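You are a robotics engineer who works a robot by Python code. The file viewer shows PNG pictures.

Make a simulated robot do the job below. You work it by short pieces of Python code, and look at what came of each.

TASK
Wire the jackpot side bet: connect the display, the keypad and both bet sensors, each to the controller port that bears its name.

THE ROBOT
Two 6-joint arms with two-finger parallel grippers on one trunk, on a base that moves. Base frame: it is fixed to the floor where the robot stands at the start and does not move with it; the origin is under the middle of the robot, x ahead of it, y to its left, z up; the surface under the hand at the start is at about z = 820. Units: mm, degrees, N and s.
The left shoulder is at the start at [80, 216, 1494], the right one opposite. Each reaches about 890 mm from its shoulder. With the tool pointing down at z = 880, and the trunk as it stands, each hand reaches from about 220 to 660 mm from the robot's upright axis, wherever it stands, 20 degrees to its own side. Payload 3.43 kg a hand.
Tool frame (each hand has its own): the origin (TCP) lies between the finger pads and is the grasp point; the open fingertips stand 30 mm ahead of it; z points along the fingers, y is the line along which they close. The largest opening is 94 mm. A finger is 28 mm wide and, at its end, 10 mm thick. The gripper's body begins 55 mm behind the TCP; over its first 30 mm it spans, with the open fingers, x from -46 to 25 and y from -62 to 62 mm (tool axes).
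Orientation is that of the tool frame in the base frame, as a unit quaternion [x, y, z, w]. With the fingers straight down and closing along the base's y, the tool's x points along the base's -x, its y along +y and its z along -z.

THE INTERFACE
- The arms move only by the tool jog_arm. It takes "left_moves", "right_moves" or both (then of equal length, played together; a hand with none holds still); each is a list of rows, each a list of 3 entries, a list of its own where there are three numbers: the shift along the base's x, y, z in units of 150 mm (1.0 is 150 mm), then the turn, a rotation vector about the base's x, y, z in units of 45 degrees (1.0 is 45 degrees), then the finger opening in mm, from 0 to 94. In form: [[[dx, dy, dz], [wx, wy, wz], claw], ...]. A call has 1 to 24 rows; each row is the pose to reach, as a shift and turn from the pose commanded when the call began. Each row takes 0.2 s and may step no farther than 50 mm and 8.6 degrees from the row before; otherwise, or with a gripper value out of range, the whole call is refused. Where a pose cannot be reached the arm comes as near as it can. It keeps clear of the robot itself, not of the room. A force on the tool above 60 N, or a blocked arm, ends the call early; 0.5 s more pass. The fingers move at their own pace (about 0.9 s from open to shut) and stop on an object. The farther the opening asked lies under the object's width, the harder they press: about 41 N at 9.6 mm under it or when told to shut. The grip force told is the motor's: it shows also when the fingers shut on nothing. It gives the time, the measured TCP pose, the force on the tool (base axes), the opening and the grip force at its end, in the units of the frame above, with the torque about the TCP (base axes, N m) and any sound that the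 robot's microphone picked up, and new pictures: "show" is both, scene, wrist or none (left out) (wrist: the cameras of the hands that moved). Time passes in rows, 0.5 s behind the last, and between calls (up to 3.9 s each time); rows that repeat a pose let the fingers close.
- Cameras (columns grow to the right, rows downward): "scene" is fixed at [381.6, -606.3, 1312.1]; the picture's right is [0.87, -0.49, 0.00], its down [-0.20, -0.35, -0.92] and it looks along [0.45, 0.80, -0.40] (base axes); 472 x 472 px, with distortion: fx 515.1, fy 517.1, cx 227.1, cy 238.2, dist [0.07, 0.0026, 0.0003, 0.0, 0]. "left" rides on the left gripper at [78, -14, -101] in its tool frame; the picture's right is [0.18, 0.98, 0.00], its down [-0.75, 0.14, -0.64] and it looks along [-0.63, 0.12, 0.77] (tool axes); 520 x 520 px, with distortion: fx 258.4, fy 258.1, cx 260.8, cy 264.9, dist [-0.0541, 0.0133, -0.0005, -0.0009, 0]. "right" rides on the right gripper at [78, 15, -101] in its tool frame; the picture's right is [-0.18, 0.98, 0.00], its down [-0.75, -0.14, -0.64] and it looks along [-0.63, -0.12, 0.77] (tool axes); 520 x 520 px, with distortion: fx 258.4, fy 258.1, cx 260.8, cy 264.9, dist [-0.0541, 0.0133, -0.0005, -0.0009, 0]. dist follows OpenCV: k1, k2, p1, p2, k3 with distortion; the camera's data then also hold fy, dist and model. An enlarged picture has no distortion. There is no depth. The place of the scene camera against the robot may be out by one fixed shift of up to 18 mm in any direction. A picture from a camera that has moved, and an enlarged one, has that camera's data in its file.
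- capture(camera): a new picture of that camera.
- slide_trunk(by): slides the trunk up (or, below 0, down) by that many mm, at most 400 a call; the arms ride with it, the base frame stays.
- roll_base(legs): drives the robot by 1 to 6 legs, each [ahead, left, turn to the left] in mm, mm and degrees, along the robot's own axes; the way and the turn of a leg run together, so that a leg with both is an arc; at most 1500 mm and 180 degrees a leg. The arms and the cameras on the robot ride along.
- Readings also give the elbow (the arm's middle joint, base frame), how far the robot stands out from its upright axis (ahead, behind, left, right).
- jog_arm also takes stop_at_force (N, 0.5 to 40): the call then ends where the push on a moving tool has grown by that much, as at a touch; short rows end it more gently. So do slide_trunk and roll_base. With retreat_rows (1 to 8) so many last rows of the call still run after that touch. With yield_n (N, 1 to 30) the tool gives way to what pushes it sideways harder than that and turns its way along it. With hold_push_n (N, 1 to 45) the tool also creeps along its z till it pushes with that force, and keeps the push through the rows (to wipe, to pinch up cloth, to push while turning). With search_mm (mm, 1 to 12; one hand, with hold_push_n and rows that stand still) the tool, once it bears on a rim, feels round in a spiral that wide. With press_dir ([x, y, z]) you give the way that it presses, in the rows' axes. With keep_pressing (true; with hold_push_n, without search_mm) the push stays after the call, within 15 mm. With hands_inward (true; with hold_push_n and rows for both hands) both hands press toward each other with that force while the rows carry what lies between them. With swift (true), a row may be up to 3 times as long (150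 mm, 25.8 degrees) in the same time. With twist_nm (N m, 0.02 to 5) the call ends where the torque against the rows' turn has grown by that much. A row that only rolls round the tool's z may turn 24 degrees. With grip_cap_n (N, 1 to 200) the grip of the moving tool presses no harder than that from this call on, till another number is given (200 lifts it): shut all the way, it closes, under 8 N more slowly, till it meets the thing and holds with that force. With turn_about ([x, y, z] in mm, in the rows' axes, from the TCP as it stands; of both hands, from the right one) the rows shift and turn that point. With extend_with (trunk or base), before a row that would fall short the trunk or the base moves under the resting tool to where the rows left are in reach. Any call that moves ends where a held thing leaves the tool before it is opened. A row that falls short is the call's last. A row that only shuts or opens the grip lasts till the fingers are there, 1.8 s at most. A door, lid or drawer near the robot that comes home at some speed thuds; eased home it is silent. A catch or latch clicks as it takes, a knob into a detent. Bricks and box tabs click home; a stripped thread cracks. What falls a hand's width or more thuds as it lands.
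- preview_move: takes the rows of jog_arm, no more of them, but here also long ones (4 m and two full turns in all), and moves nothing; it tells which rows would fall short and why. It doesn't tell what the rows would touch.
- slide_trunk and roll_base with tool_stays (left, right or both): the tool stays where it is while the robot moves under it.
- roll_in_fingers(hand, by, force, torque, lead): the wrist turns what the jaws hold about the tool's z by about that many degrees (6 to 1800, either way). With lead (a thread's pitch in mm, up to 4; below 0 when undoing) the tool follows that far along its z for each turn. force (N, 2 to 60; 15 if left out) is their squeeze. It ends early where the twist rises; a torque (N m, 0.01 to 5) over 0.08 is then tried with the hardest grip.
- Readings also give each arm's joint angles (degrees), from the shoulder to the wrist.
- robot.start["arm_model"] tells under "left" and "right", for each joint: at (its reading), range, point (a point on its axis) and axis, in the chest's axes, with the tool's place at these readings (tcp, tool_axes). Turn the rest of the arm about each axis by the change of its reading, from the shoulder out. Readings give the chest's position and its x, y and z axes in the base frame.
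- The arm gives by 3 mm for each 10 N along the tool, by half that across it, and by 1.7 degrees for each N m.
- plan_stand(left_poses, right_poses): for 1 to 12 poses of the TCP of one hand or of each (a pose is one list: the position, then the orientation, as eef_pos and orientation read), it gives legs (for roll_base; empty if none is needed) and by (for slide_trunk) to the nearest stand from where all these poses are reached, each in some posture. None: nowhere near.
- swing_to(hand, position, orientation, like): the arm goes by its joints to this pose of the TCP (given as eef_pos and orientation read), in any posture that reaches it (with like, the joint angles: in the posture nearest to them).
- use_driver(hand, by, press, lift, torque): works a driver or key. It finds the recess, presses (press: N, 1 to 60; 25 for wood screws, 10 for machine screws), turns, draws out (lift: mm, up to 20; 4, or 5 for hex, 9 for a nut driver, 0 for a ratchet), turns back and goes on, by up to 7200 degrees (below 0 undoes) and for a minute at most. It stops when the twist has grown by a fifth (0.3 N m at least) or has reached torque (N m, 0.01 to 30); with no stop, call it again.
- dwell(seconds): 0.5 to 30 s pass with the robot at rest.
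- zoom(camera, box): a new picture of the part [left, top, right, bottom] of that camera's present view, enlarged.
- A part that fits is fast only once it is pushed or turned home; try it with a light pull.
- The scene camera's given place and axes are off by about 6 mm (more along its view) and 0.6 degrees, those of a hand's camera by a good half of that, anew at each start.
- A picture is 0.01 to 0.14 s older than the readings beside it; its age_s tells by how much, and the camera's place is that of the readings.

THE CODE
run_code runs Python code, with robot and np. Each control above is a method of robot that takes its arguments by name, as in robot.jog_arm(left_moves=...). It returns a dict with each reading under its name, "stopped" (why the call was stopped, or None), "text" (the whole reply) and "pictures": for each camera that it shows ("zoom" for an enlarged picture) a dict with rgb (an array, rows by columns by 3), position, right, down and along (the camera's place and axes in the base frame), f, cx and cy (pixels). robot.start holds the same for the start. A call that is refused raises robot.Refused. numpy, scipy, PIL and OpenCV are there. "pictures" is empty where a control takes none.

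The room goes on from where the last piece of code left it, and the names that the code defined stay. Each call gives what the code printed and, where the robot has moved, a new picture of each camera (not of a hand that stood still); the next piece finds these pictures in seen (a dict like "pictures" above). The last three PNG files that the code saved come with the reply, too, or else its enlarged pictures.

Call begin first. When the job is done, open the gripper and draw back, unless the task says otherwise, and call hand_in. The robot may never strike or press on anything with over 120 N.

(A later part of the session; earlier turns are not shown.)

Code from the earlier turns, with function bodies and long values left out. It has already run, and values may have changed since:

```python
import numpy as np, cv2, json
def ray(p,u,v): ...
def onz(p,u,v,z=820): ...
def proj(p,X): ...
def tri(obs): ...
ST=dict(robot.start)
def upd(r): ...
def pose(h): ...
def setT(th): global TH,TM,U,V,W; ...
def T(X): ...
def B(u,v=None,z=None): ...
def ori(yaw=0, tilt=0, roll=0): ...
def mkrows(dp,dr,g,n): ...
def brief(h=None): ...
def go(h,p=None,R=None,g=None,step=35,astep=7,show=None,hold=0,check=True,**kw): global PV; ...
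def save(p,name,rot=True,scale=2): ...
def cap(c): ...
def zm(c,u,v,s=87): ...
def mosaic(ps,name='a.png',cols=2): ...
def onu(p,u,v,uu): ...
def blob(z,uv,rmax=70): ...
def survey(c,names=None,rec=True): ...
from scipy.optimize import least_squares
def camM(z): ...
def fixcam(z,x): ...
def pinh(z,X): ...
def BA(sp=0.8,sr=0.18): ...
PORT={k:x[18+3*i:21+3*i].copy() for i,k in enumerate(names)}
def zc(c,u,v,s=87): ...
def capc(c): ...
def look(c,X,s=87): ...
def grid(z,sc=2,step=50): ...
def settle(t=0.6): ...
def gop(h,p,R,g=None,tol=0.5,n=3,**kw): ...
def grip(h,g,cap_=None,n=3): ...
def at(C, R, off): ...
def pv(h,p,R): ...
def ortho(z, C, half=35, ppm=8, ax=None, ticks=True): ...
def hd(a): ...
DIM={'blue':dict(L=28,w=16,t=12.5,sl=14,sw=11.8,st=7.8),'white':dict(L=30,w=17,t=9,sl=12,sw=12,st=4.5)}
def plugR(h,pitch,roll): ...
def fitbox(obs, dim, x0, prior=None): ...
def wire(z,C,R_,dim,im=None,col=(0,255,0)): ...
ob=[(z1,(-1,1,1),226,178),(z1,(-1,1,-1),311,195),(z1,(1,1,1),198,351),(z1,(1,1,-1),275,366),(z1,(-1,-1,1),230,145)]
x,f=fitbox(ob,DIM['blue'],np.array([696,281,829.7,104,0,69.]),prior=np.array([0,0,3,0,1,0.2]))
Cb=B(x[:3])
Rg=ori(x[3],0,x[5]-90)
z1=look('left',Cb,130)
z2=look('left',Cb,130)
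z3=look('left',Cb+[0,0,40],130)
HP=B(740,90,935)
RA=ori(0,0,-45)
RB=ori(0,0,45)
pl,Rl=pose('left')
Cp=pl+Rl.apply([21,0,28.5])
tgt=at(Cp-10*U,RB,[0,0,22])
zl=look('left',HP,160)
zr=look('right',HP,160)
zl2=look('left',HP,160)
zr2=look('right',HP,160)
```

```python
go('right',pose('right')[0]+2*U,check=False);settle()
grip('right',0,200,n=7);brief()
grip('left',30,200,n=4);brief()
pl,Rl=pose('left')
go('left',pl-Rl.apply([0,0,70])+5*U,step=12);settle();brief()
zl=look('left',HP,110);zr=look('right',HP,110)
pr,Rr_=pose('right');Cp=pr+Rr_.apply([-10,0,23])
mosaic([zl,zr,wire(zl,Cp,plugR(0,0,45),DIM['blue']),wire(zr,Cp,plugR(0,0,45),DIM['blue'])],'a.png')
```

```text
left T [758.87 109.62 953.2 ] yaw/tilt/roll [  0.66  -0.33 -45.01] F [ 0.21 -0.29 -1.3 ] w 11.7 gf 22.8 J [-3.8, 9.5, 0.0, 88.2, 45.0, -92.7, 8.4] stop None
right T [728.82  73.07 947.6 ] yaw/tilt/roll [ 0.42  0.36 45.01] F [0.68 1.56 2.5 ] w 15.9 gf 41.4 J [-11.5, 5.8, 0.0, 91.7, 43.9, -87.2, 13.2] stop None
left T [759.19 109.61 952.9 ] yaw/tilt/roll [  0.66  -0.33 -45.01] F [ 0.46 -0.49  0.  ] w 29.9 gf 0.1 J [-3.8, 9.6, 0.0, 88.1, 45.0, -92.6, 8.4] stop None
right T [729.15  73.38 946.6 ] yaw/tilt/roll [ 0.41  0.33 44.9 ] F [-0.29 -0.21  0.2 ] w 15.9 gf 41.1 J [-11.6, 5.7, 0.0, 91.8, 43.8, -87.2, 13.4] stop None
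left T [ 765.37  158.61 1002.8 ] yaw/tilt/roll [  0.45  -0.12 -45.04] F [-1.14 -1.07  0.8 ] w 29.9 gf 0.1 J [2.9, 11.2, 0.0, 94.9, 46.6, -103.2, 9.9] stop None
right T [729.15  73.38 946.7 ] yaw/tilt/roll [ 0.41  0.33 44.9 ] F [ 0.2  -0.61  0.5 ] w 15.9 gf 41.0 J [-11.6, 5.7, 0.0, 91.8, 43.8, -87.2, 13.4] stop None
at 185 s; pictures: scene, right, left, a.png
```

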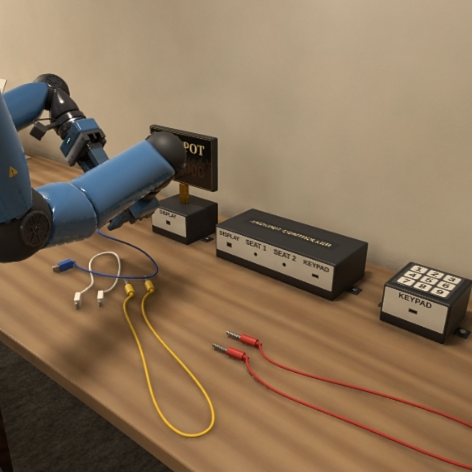

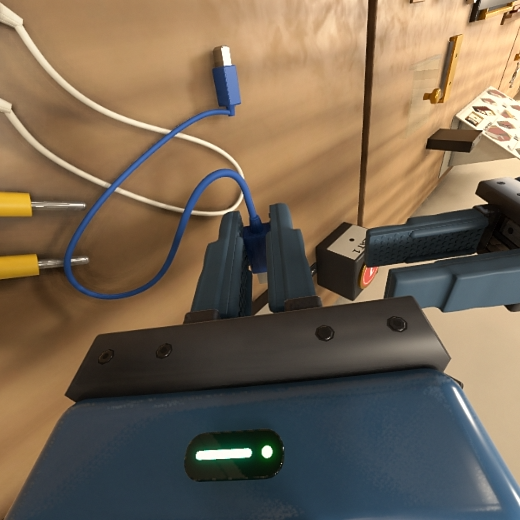

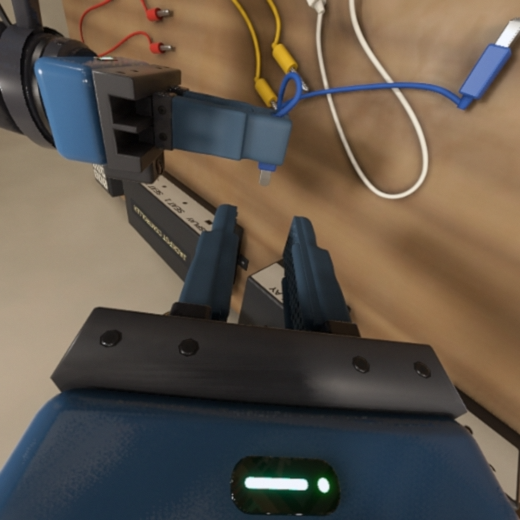

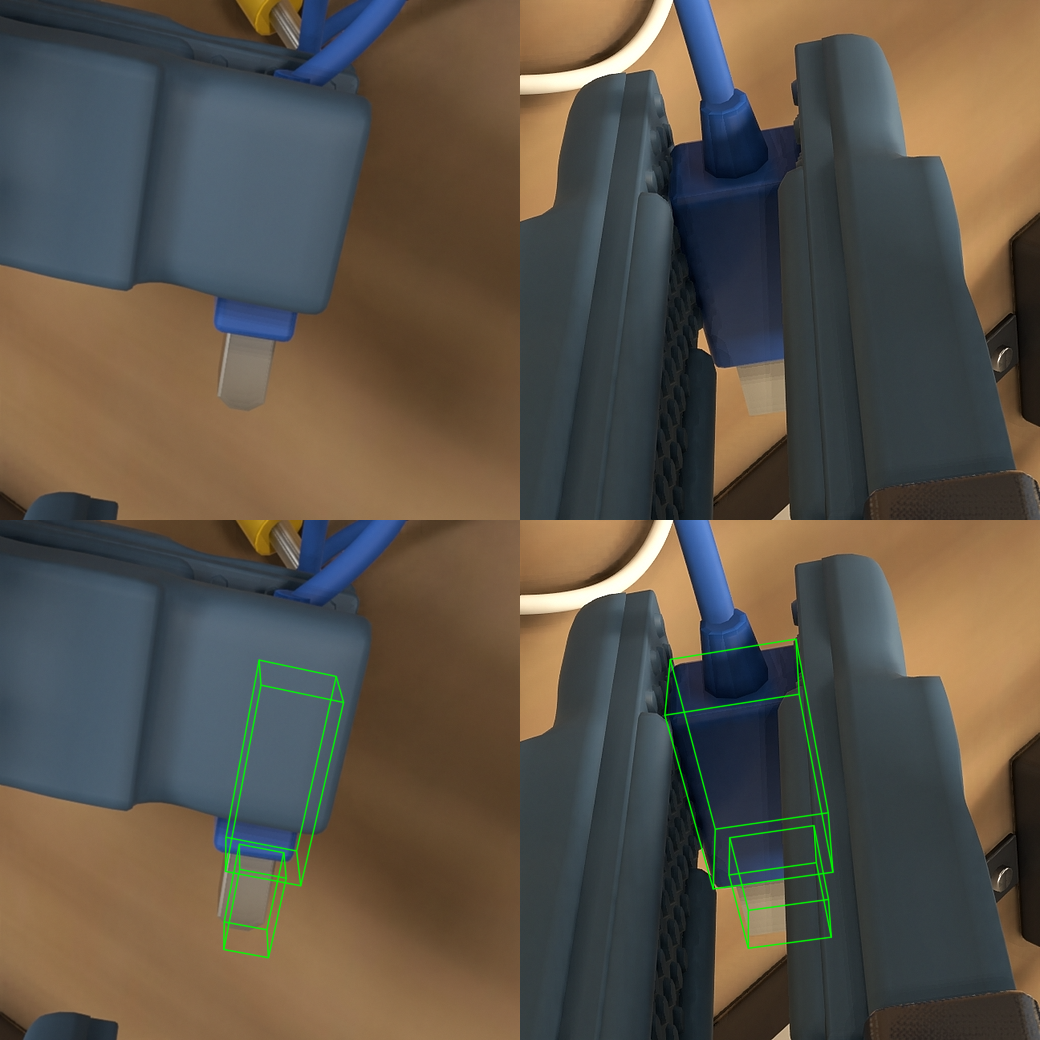

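```python
go('left',B(740,330,1000),ori(-40,20,0),g=94)
R0=ori(0)
OFF=np.array([-10-14-13.5,0,22.])   # tip in the right tool frame
go('right',B(790,110,930),R0)
gop('right',at(PORT['d']-22*U,R0,OFF),R0,n=0,step=15);settle();brief('right')
Ro=ori(-62,35,0)
go('left',B(800,262,905),Ro);settle();brief('left')
zl=look('left',PORT['d']-15*U,87);zr=look('right',PORT['d']-15*U,87)
pr,Rr_=pose('right');Cp=pr+Rr_.apply([-10,0,22])
mosaic([zl,zr,wire(zl,Cp,plugR(0,0,0),DIM['blue']),wire(zr,Cp,plugR(0,0,0),DIM['blue'])],'a.png')
```

```text
right T [846.09 119.15 885.2 ] yaw/tilt/roll [-0.02 -0.09  0.13] F [-0.39  0.68  0.3 ] w 15.9 gf 40.3 J [-28.0, 41.7, 0.0, 35.1, 0.0, -76.8, 28.2] stop None
left T [798.54 260.1  905.2 ] yaw/tilt/roll [-61.57  35.08   0.02] F [0.55 0.33 0.3 ] w 94.0 gf 0.1 J [11.6, 8.1, 0.0, 85.4, 33.7, -83.4, -74.4] stop None
at 194 s; pictures: scene, right, left, a.png
```

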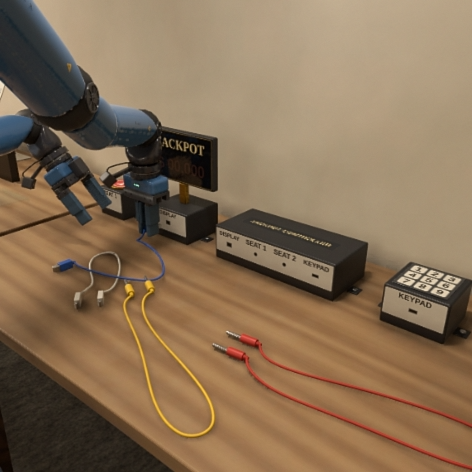

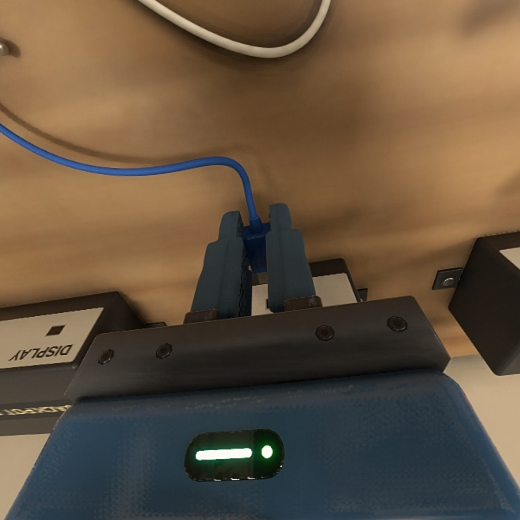

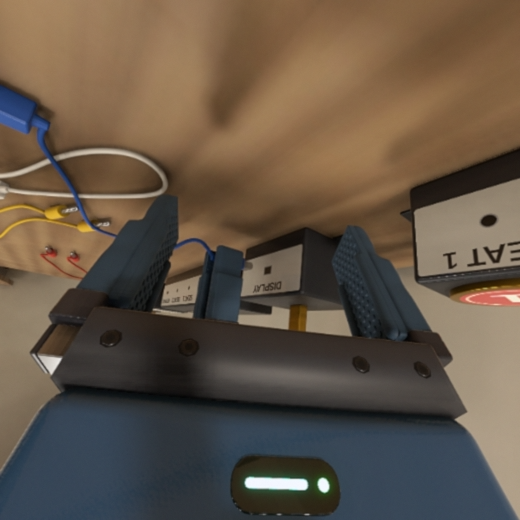

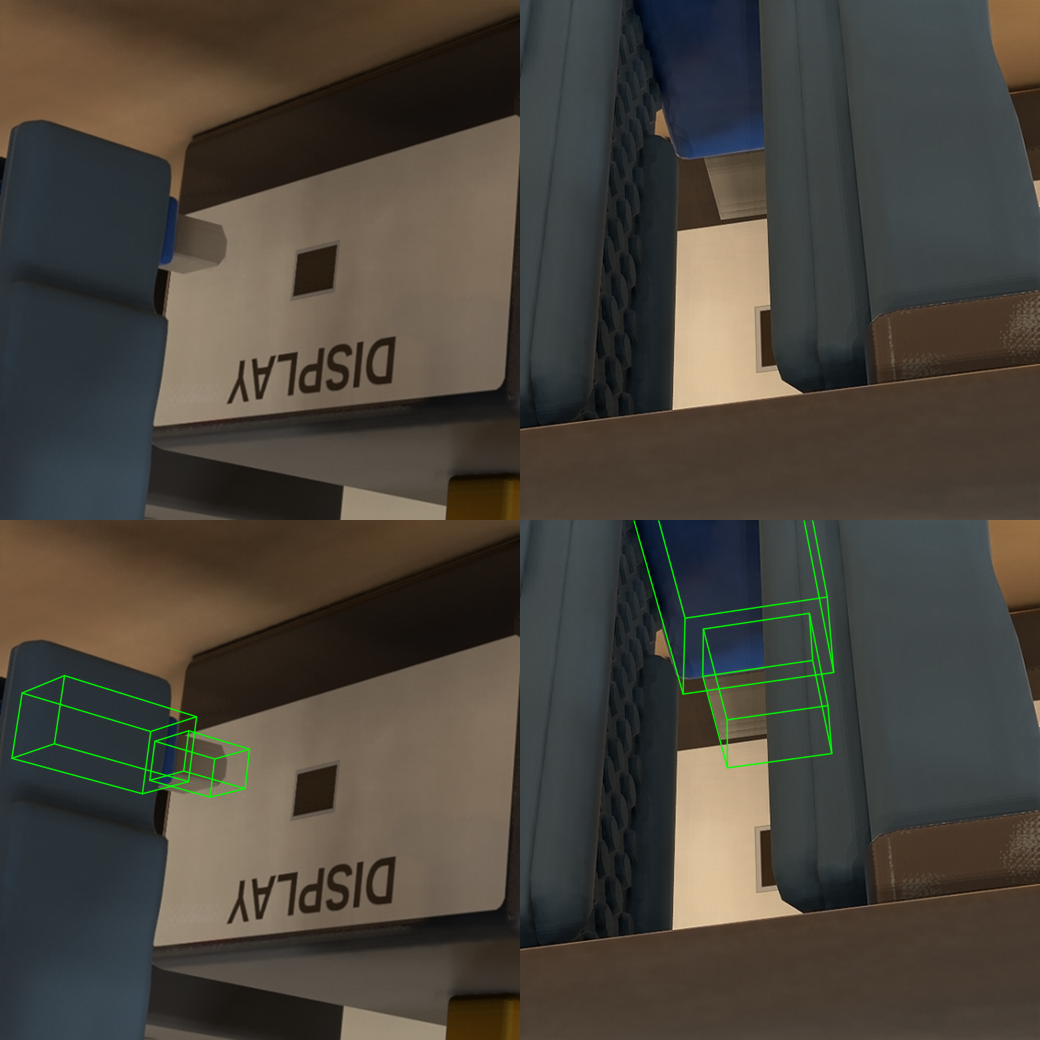

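```python
r=upd(robot.slide_trunk(by=-80,tool_stays='both'));settle();brief()
print(ST['left_elbow'],ST['right_elbow'])
go('right',pose('right')[0]+18*U,step=6,check=False);settle()
grip('left',70,n=3)
go('left',B(815,240,900),ori(-70,35,0));settle();brief()
def portview(c,k,d=8,s=87):
    z=look(c,PORT[k]-d*U,s)
    b=blob(z,pinh(z,PORT[k]),40)
    return z,b
zl,bl=portview('left','d');zr,br=portview('right','d')
print(bl,pinh(zl,PORT['d']),br,pinh(zr,PORT['d']))
def up2(im,c,h=130,sc=4):
    c=np.clip(np.round(c).astype(int),h,im.shape[0]-h)
    print('crop origin',c-h)
    return cv2.resize(im[c[1]-h:c[1]+h,c[0]-h:c[0]+h],None,fx=sc/ (h/65),fy=sc/(h/65),interpolation=cv2.INTER_CUBIC)
mosaic([zl,zr],'a.png')
```

```text
left T [798.2  260.34 906.3 ] yaw/tilt/roll [-61.57  35.08   0.02] F [-0.02 -0.63 -0.3 ] w 94.0 gf 0.0 J [11.6, 9.0, 0.0, 98.4, 33.6, -95.0, -66.7] stop None
right T [848.16 118.39 884.7 ] yaw/tilt/roll [-0.02  0.02  0.11] F [-0.12  0.26 -0.6 ] w 15.9 gf 41.3 J [-28.0, 37.6, 0.0, 57.0, 0.0, -94.6, 28.2] stop None
[303.9, 433.5, 1014.8] [539.6, 166.9, 1102.0]
left T [815.09 238.52 899.3 ] yaw/tilt/roll [-70.22  34.98   0.12] F [-0.36 -0.4  -0.4 ] w 70.0 gf 0.0 J [8.9, 13.4, 0.0, 91.5, 34.4, -96.0, -72.7] stop None
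right T [865.68 118.2  885.7 ] yaw/tilt/roll [-0.02  0.02  0.11] F [-0.21 -0.56  0.5 ] w 15.9 gf 41.0 J [-27.1, 41.4, 0.0, 50.1, 0.0, -91.6, 27.4] stop None
(np.float64(10.01241464106497), array([285.24, 272.44]), np.int32(1748)) [294.45 268.49] (np.float64(37.329245797287996), array([238.48, 324.67]), np.int32(1195)) [272.82 310.05]
at 200 s; pictures: scene, right, left, a.png
```

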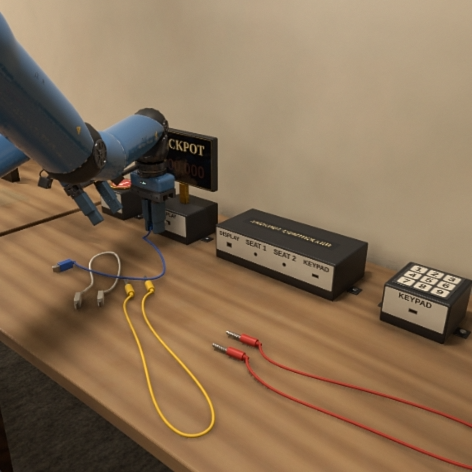

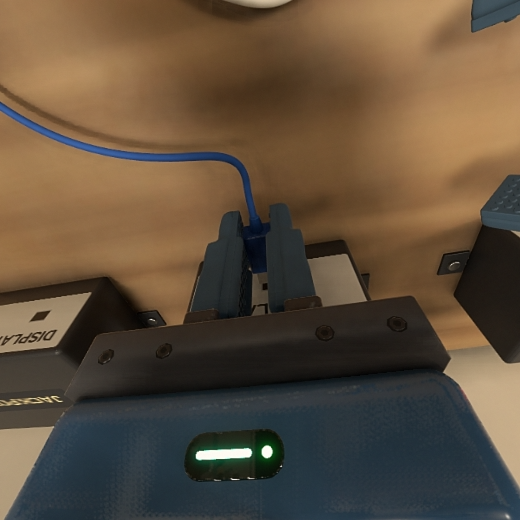

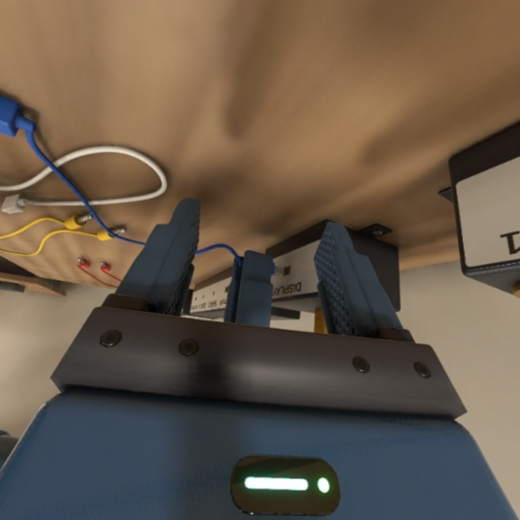

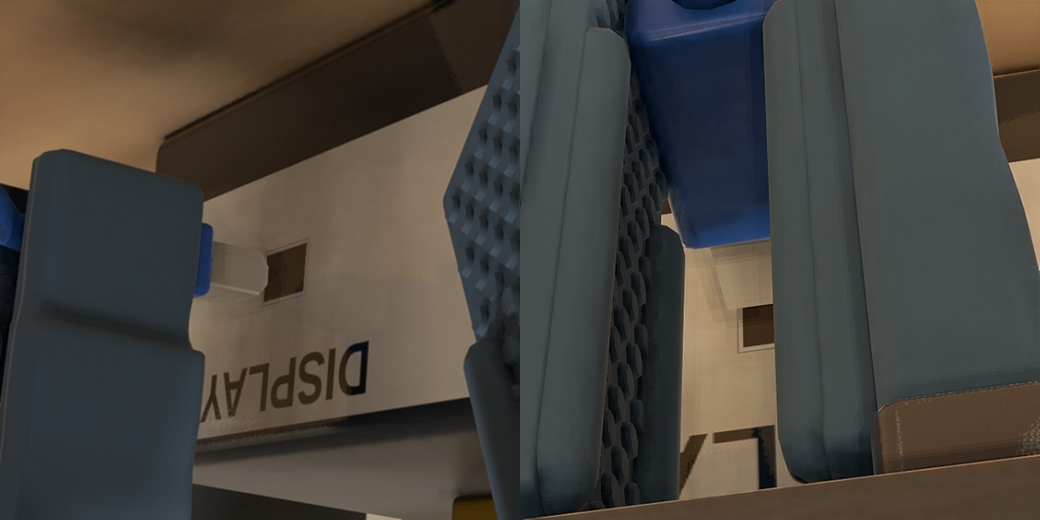

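```python
def crop(im,c,h=80,sc=4,ticks=True):
    im=im['rgb'] if isinstance(im,dict) else im
    c=np.clip(np.round(c).astype(int),h,im.shape[0]-h);o=c-h
    q=im[o[1]:o[1]+2*h,o[0]:o[0]+2*h].astype(np.float32)
    lo,hi=np.percentile(q,0.5),np.percentile(q,99.5);q=np.clip((q-lo)/(hi-lo)*255,0,255).astype(np.uint8)
    q=cv2.resize(q,None,fx=sc,fy=sc,interpolation=cv2.INTER_CUBIC)
    for ax in (0,1):
        for t in range((o[ax]+19)//20*20,o[ax]+2*h,20):
            s=int((t-o[ax]+.5)*sc)
            if ax==0: cv2.line(q,(s,0),(s,10),(0,255,0),1);cv2.putText(q,str(t),(s-12,22),0,.4,(0,255,0),1)
            else: cv2.line(q,(0,s),(10,s),(0,255,0),1);cv2.putText(q,str(t),(12,s+4),0,.4,(0,255,0),1)
    return q
mosaic([crop(zl,(250,265)),crop(zr,(215,295))],'a.png')
```

```text
at 200 s; pictures: a.png
```

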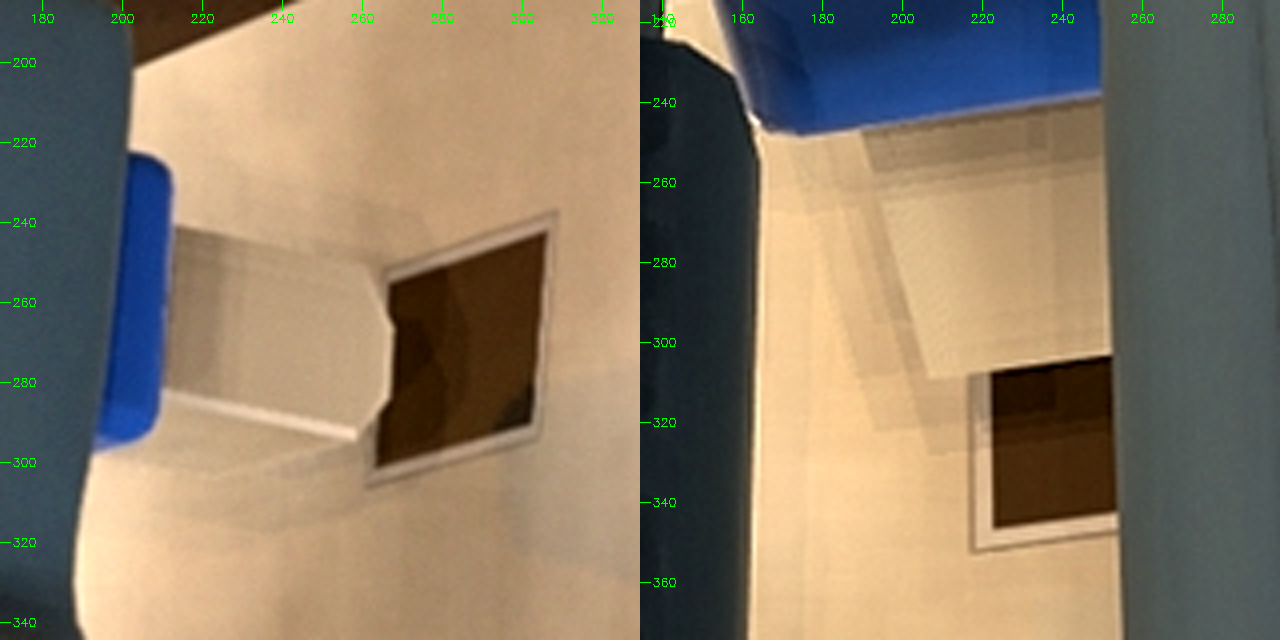

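```python
PS={'blue':(13.1,9.1),'white':(13.45,5.75)}
def anchor(z,k,pts,kind):
    # shift the camera so that the port's picked corners fit
    w,t=PS.get(kind,(0,0))
    def res(x):
        q=dict(z);q['position']=z['position']+x
        r=[]
        for (sy,sz),u,v in pts: r.extend(pinh(q,PORT[k]+sy*w/2*V+sz*t/2*W)-[u,v])
        return np.r_[r,x*0.3]
    s=least_squares(res,np.zeros(3));q=dict(z);q['position']=z['position']+s.x
    print('cam shift',T(s.x),'res',s.fun[:-3]);return q
def fitshell(k,obs,kind):
    d=DIM[kind]
    def res(x):
        r=[]
        for z,(sy,sz),u,v in obs: r.extend(pinh(z,PORT[k]+B(x)+sy*d['sw']/2*V+sz*d['st']/2*W)-[u,v])
        return np.array(r)
    s=least_squares(res,np.array([-5,0,0.]));print('shell rel port',s.x,'res',s.fun);return s.x
def linepitch(z,X,p,q):
    # pitch of an edge that lies in the plane v=const through X
    P=[]
    for u,v in (p,q):
        o,d=ray(z,u,v);P.append(T(o+d*((X-o)@V)/(d@V)))
    e=P[1]-P[0];return np.degrees(np.arctan2(e[2],e[0]))
al=anchor(zl,'d',[((1,-1),306,242),((1,1),302,290),((-1,1),263,301.5),((-1,-1),266.5,255.5)],'blue')
ar=anchor(zr,'d',[((-1,1),222.5,346)],'blue')
e=fitshell('d',[(al,(1,1),258,294),(al,(1,-1),261,250),(al,(-1,1),224,304),(ar,(-1,1),206.5,309)],'blue')
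print(linepitch(al,PORT['d']+(e[1]+5.9)*V,(210,282),(258,294)),linepitch(al,PORT['d']+(e[1]+5.9)*V,(213,241),(261,250.5)))
```

```text
cam shift [ 0.61  2.46 -0.4 ] res [ 0.02 -0.18  0.38  0.25 -0.37  0.28 -0.03 -0.36]
cam shift [-0.11 -0.59 -0.01] res [-0.01 -0.  ]
shell rel port [-8.18 -0.96  2.7 ] res [ 0.4  -0.44  0.89  1.56 -0.31 -0.03 -0.32 -0.83]
0.49153607263886423 -2.7995285599424946
at 200 s; pictures: none, as the robot has not moved
```

```python
def rel(h,du,dv,dz,dR=None,step=3,**kw):
    p,R_=pose(h)
    r=go(h,p+B(du,dv,dz),None if dR is None else dR*R_,step=step,check=False,**kw);settle();return r
rel('right',3.5,0.96,-2.6);brief('right')
zl=look('left',PORT['d']-8*U);zr=look('right',PORT['d']-8*U)
mosaic([crop(zl,(260,265)),crop(zr,(225,295))],'a.png')
```

```text
right T [869.3  118.46 882.5 ] yaw/tilt/roll [-0.02  0.02  0.11] F [ 0.35  0.08 -0.5 ] w 15.9 gf 41.2 J [-27.0, 42.4, 0.0, 47.9, 0.0, -90.3, 27.3] stop None
at 201 s; pictures: scene, right, a.png
```

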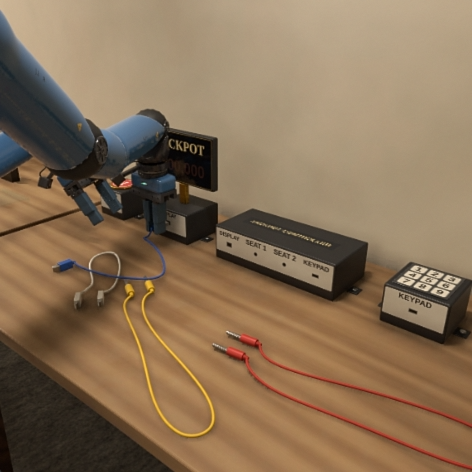

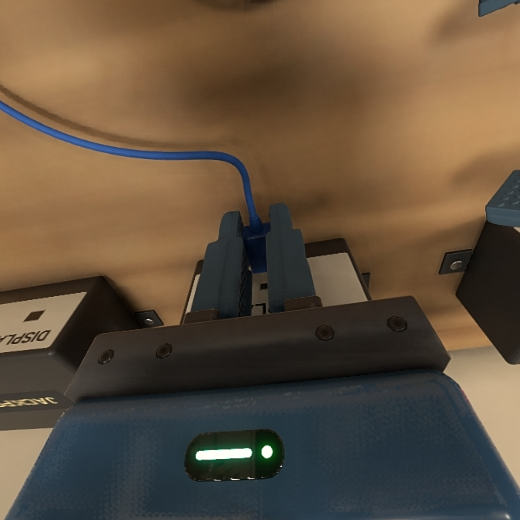

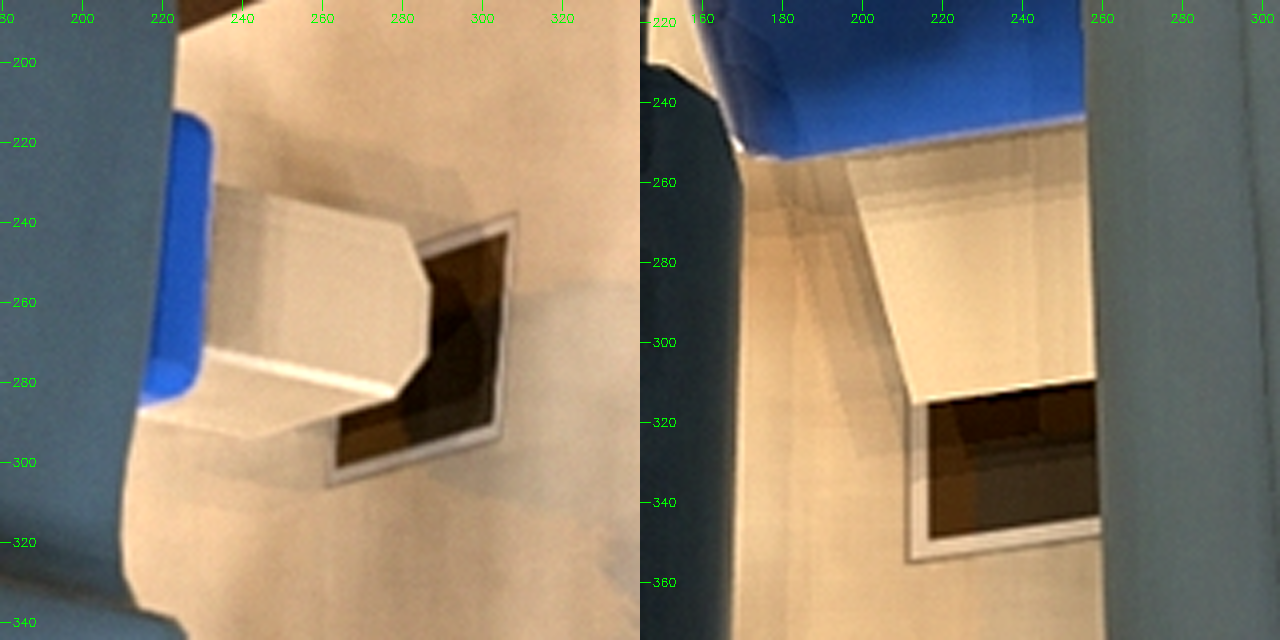

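```python
al=anchor(zl,'d',[((1,-1),306,242),((1,1),302,290),((-1,1),263,301.5)],'blue')
ar=anchor(zr,'d',[((-1,1),216.5,349)],'blue')
e=fitshell('d',[(al,(1,1),278,283.5),(al,(1,-1),280.5,240.5),(al,(-1,1),243,294),(ar,(-1,1),213,315.5)],'blue')
if max(abs(e[1]),abs(e[2]))<0.7:
    r=rel('right',12,-e[1],-e[2],step=0.8,stop_at_force=8);print(r['text']);brief('right')
    zl=look('left',PORT['d']-8*U);zr=look('right',PORT['d']-8*U)
    mosaic([zl,zr],'a.png')
```

```text
cam shift [ 0.69  2.19 -0.33] res [ 0.03 -0.32  0.38  0.14 -0.4   0.18]
cam shift [ 0.06 -0.15  0.08] res [-0.  0.]
shell rel port [-4.79 -0.12  0.23] res [-0.06 -0.35  0.78  0.91 -0.32 -0.12 -0.13 -0.33]
clock: 204.8
left_eef_pos: [681.2, 506.2, 899.7]
left_orientation: [0.402, 0.865, -0.125, 0.273]
left_wrist_force: [-0.2, 0.6, -0.8]
left_torque: [0.03, 0.01, 0.0]
left_gripper_width: 70.0
left_grip_force: 0.0
left_joint angles: [8.9, 13.4, 0.0, 91.5, 34.4, -96.0, -72.7]
left_elbow: [328.4, 439.6, 1022.4]
right_eef_pos: [783.2, 417.3, 883.4]
right_orientation: [-0.175, 0.984, -0.001, -0.002]
right_wrist_force: [-2.7, -1.6, 0.3]
right_torque: [-0.05, 0.07, 0.0]
right_gripper_width: 15.9
right_grip_force: 40.8
right_joint angles: [-26.6, 45.3, 0.0, 42.3, 0.0, -87.8, 26.9]
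right_elbow: [567.3, 186.6, 1137.0]
right joints allow a turn about the tool's z of: [140.0, -200.0]
trunk travel left (down, up): [-696.0, 144.0]
robot x, y, heading: [226.6, 150.5, 20.6]
stands out: [667.0, 399.0, 382.0, 378.0]
chest position: [224.6, 152.4, 1365.8]
chest axes: [[0.9368, 0.3497, 0.0004], [-0.3497, 0.9368, 0.0001], [-0.0003, -0.0002, 1.0]]
right T [879.3  119.56 883.4 ] yaw/tilt/roll [-0.13 -0.25 -0.07] F [-3.76 -0.95  0.7 ] w 15.9 gf 40.9 J [-26.6, 45.3, 0.0, 42.3, 0.1, -87.8, 26.8] stop None
at 205 s; pictures: scene, right, a.png
```

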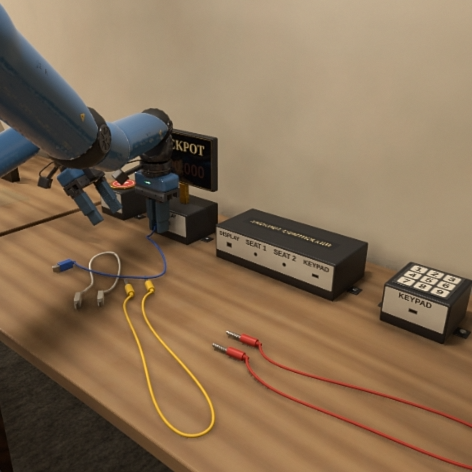

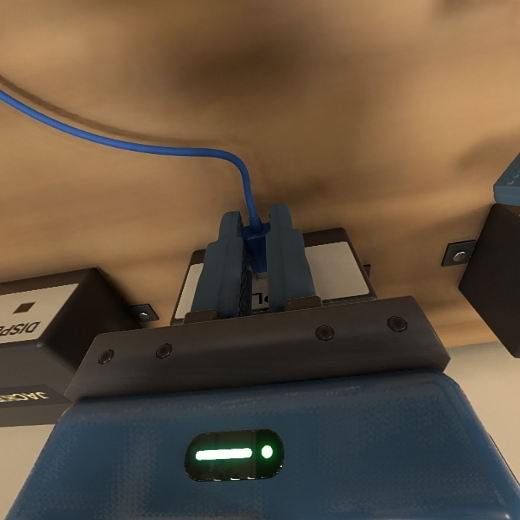

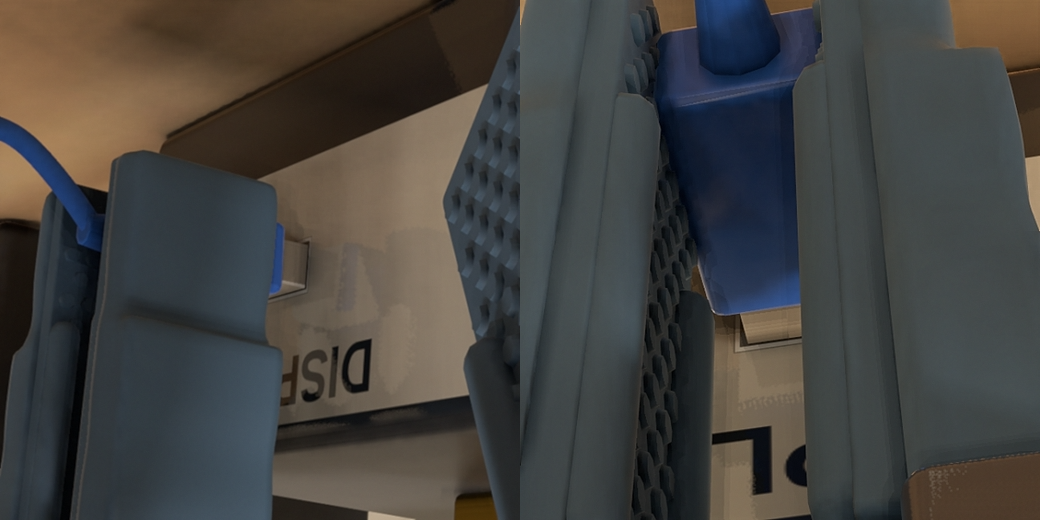

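```python
def snd(r):
    t=[l for l in r['text'].split('\n') if any(w in l.lower() for w in('sound','click','heard','thud','microphone','left the'))]
    if t: print('   >>',t)
for i in range(5):
    r=rel('right',2.5,0,0,step=0.6,stop_at_force=18);snd(r);brief('right')
    if T(ST['right_wrist_force'])[0]<-18 or r['stopped']: break
zl=look('left',PORT['d']-8*U);zr=look('right',PORT['d']-8*U)
mosaic([zl,zr],'a.png')
```

```text
right T [879.79 120.01 882.9 ] yaw/tilt/roll [-0.15 -0.49 -0.15] F [-7.65 -0.79  1.7 ] w 15.9 gf 41.0 J [-26.5, 46.1, 0.0, 40.8, 0.1, -87.3, 26.8] stop None
right T [880.75 120.3  883.3 ] yaw/tilt/roll [-0.13 -0.49 -0.15] F [-11.53  -1.49   1.6 ] w 15.9 gf 40.6 J [-26.4, 46.7, 0.0, 39.6, 0.2, -86.9, 26.7] stop None
right T [883.02 119.24 883.4 ] yaw/tilt/roll [ 0.09 -0.47 -0.03] F [-9.7  -1.42  2.3 ] w 15.9 gf 40.7 J [-26.3, 47.3, 0.0, 38.4, 0.1, -86.2, 26.6] stop None
   >> ['heard: snap']
right T [885.21 119.39 883.5 ] yaw/tilt/roll [ 0.09 -0.58 -0.01] F [-10.88  -1.73   0.2 ] w 15.9 gf 40.7 J [-26.2, 48.1, 0.0, 36.8, 0.2, -85.6, 26.4] stop None
right T [885.34 119.45 883.6 ] yaw/tilt/roll [ 0.1  -0.85 -0.2 ] F [-17.38  -3.17   3.4 ] w 15.9 gf 41.0 J [-26.2, 49.0, 0.0, 35.0, 0.2, -84.9, 26.3] stop None
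at 215 s; pictures: scene, right, a.png
```

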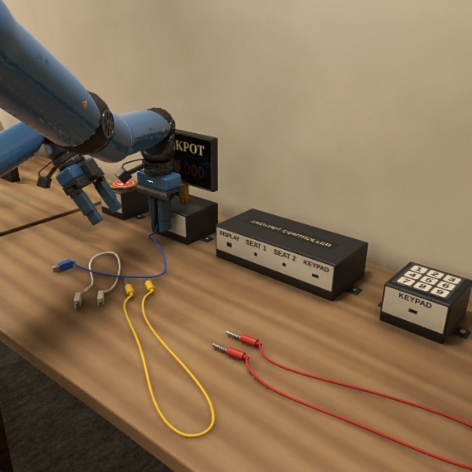

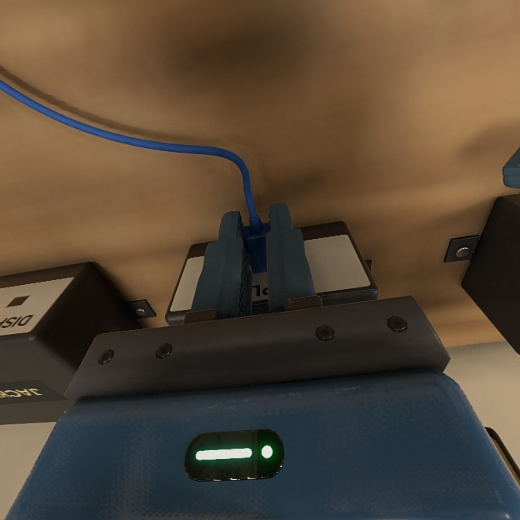

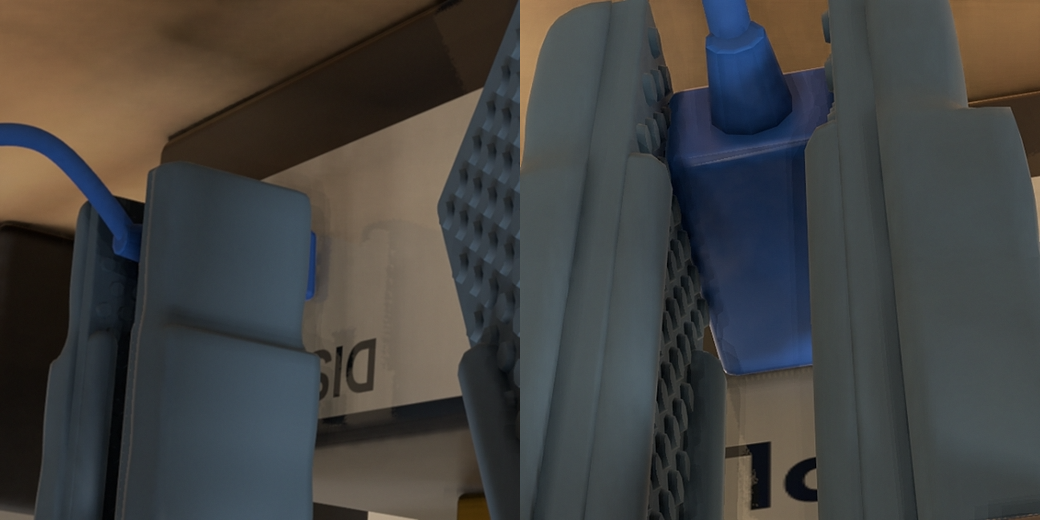

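```python
def Fu(h): return T(ST[h+'_wrist_force'])[0]
def ease(h,target=0.0):
    for i in range(8):
        f=Fu(h)
        if f>target-1.0: break
        r=rel(h,-min(2.5,max(0.6,(target-f)/3.5)),0,0,step=1);snd(r);brief(h)
ease('right',3.5)
grip('right',32,n=4);brief('right')
rel('right',-8,0,0,step=4)
rel('right',-10,0,70,step=15);brief('right')
zl=look('left',PORT['d']-14*U);zr=look('right',PORT['d']-14*U)
mosaic([zl,zr],'a.png')
```

```text
right T [885.34 119.45 883.5 ] yaw/tilt/roll [-0.02 -0.74 -0.22] F [-14.82  -1.45   2.6 ] w 15.9 gf 40.7 J [-26.2, 48.5, 0.0, 35.9, 0.2, -85.2, 26.3] stop None
right T [885.21 119.39 883.3 ] yaw/tilt/roll [-0.02 -0.38 -0.17] F [-8.23 -2.07  2.2 ] w 15.9 gf 41.2 J [-26.3, 47.7, 0.0, 37.5, 0.1, -85.7, 26.5] stop None
right T [885.12 119.43 883.2 ] yaw/tilt/roll [-0.02  0.09 -0.13] F [-2.88 -2.03  2.3 ] w 15.9 gf 40.8 J [-26.4, 47.1, 0.0, 38.9, 0.0, -86.1, 26.6] stop None
right T [885.02 119.46 883.1 ] yaw/tilt/roll [-0.15  0.11 -0.02] F [ 2.91 -1.08 -0.5 ] w 15.9 gf 41.1 J [-26.4, 46.4, 0.0, 40.2, -0.1, -86.5, 26.7] stop None
right T [882.76 119.98 881.4 ] yaw/tilt/roll [-0.13 -0.27 -0.19] F [ 0.08 -0.35  0.2 ] w 31.7 gf 0.2 J [-26.5, 46.9, 0.0, 39.2, -0.2, -86.5, 26.8] stop None
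right T [865.79 118.79 954.8 ] yaw/tilt/roll [-0.02 -0.17 -0.32] F [-0.42 -0.27 -0.3 ] w 31.7 gf 0.1 J [-27.3, 42.1, 0.0, 61.1, -0.2, -103.6, 27.5] stop None
at 225 s; pictures: scene, right, a.png
```

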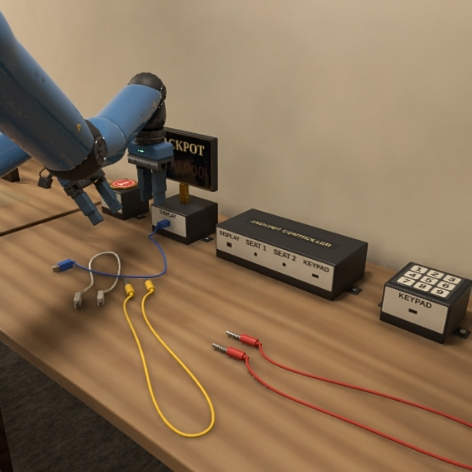

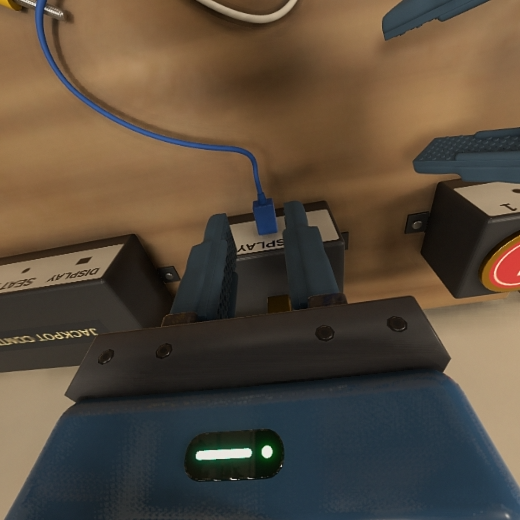

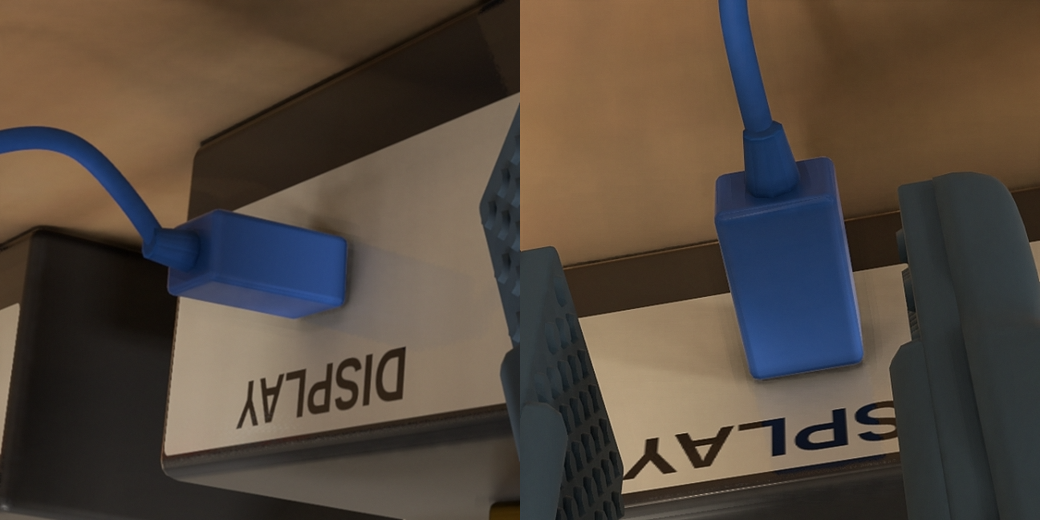

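```python
go('left',B(760,330,960),ori(-40,20,0));go('left',B(700,450,980),ori(0,10,0))
go('right',B(720,160,930),ori(10))
Cb=B(663.1,176.5,828.3);h=201.2
Rg=ori(h-180)
go('right',at(Cb+21*hd(h)[0],Rg,[0,0,60]),Rg);grip('right',26,n=3);settle();brief('right')
z1=look('right',Cb,110)
mosaic([z1,wire(z1,Cb,plugR(h,0,90),DIM['blue'])],'a.png')
```

```text
PREVIEW: left hand would fall short: row 4, 5, 6 (row 4: joint 5 at its end (1 is at the shoulder); short by 12.0 mm and 3.0 degrees; the last pose is in reach with the trunk moved by 50.0 mm; with extend_with the robot looks for a place from which the rows are in reach)
Traceback (most recent call last):
  File "code41", line 2, in <module>
    go('left',B(760,330,960),ori(-40,20,0));go('left',B(700,450,980),ori(0,10,0))
                                            ~~^^^^^^^^^^^^^^^^^^^^^^^^^^^^^^^^^^^
  File "code4", line 19, in go
    print('PREVIEW:',PV['text']); raise RuntimeError('falls short')
                                  ^^^^^^^^^^^^^^^^^^^^^^^^^^^^^^^^^
RuntimeError: falls short
at 226 s; pictures: scene, left
```

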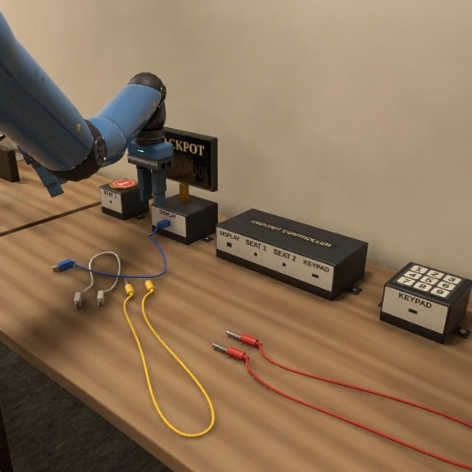

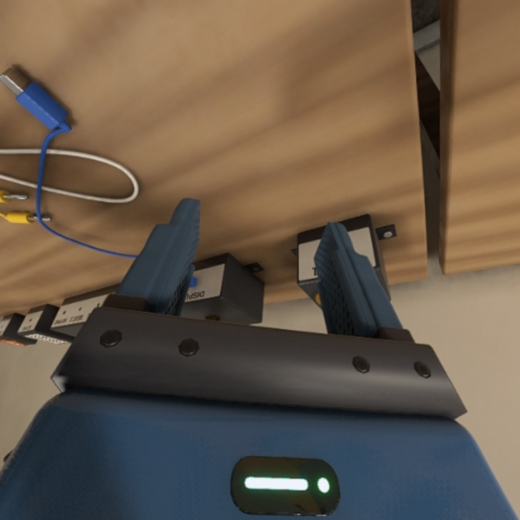

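```python
r=upd(robot.slide_trunk(by=80,tool_stays='both'));settle()
go('left',B(720,450,980),ori(0,15,0))
go('right',B(720,160,930),ori(10))
Cb=B(663.1,176.5,828.3);h=201.2
Rg=ori(h-180)
go('right',at(Cb+21*hd(h)[0],Rg,[0,0,60]),Rg);grip('right',26,n=3);settle();brief('right')
z1=look('right',Cb,110)
mosaic([z1,wire(z1,Cb,plugR(h,0,90),DIM['blue'])],'a.png')
```

```text
right T [643.78 170.32 886.6 ] yaw/tilt/roll [21.03  0.11 -0.04] F [ 0.06  0.73 -0.1 ] w 25.9 gf 0.0 J [-46.7, 13.1, 0.0, 82.2, -0.1, -95.2, 25.9] stop None
at 235 s; pictures: scene, right, left, a.png
```

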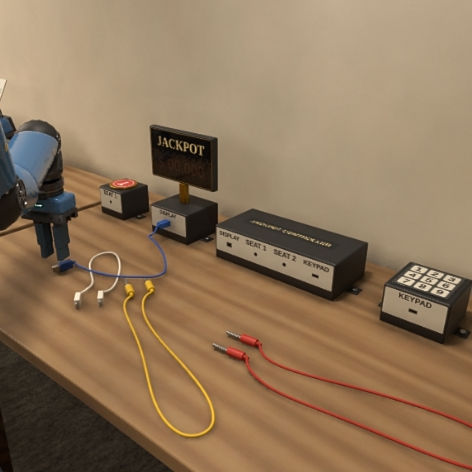

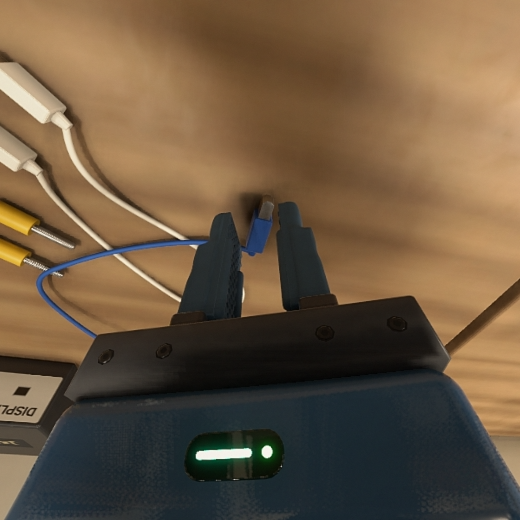

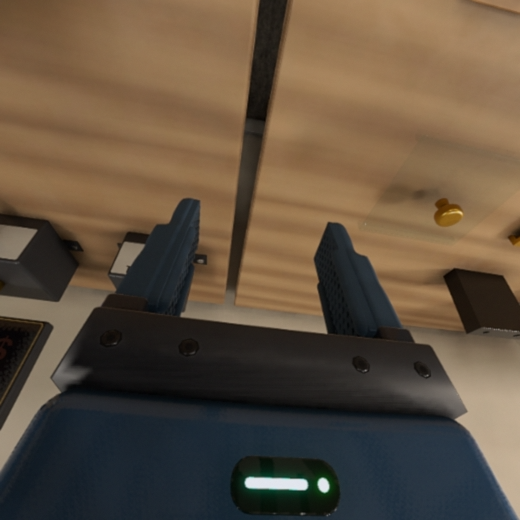

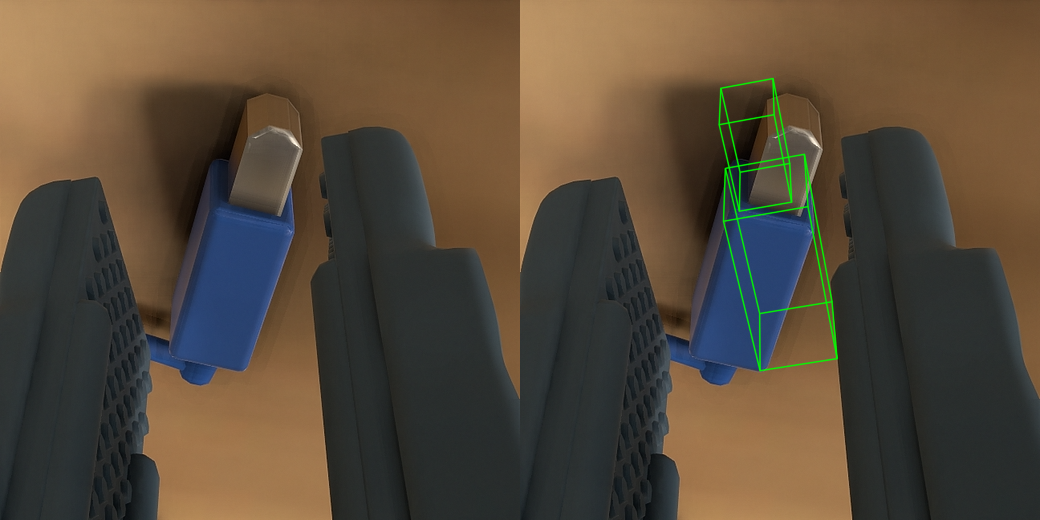

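```python
ob=[(z1,(1,1,-1),214,207),(z1,(1,1,1),294,225),(z1,(-1,1,1),246,372),(z1,(-1,1,-1),169,354),(z1,(1,-1,-1),214,159)]
x,f=fitbox(ob,DIM['blue'],np.array([663,172,828.3,174,0,90.]),prior=np.array([0,0,3,0,1,0.2]));print(x,f)
Cb=B(x[:3]);h=x[3];Rg=ori(h-180,0,-(x[5]-90))
go('right',at(Cb+20.5*hd(h)[0],Rg,[0,0,50]),Rg);settle()
z0=look('right',Cb,130)
go('right',at(Cb+20.5*hd(h)[0],Rg,[0,0,28]),Rg,step=8);settle();brief('right')
z1=look('right',Cb,130)
mosaic([wire(z0,Cb,plugR(*x[3:]),DIM['blue']),z1],'a.png')
```

```text
[664.38 171.63 828.32 175.04  -1.02  90.16] [ 0.13 -0.06 -0.69  0.48 -2.08 -0.93  2.08  1.72  0.57 -1.24  0.   -0.    0.06  0.   -1.02  0.03]
right T [644.96 172.65 856.1 ] yaw/tilt/roll [-4.9  -0.14 -0.21] F [-0.21  0.29 -0.3 ] w 25.9 gf 0.1 J [-47.1, 14.1, 0.0, 75.1, -0.1, -89.4, 52.2] stop None
at 238 s; pictures: scene, right, a.png
```

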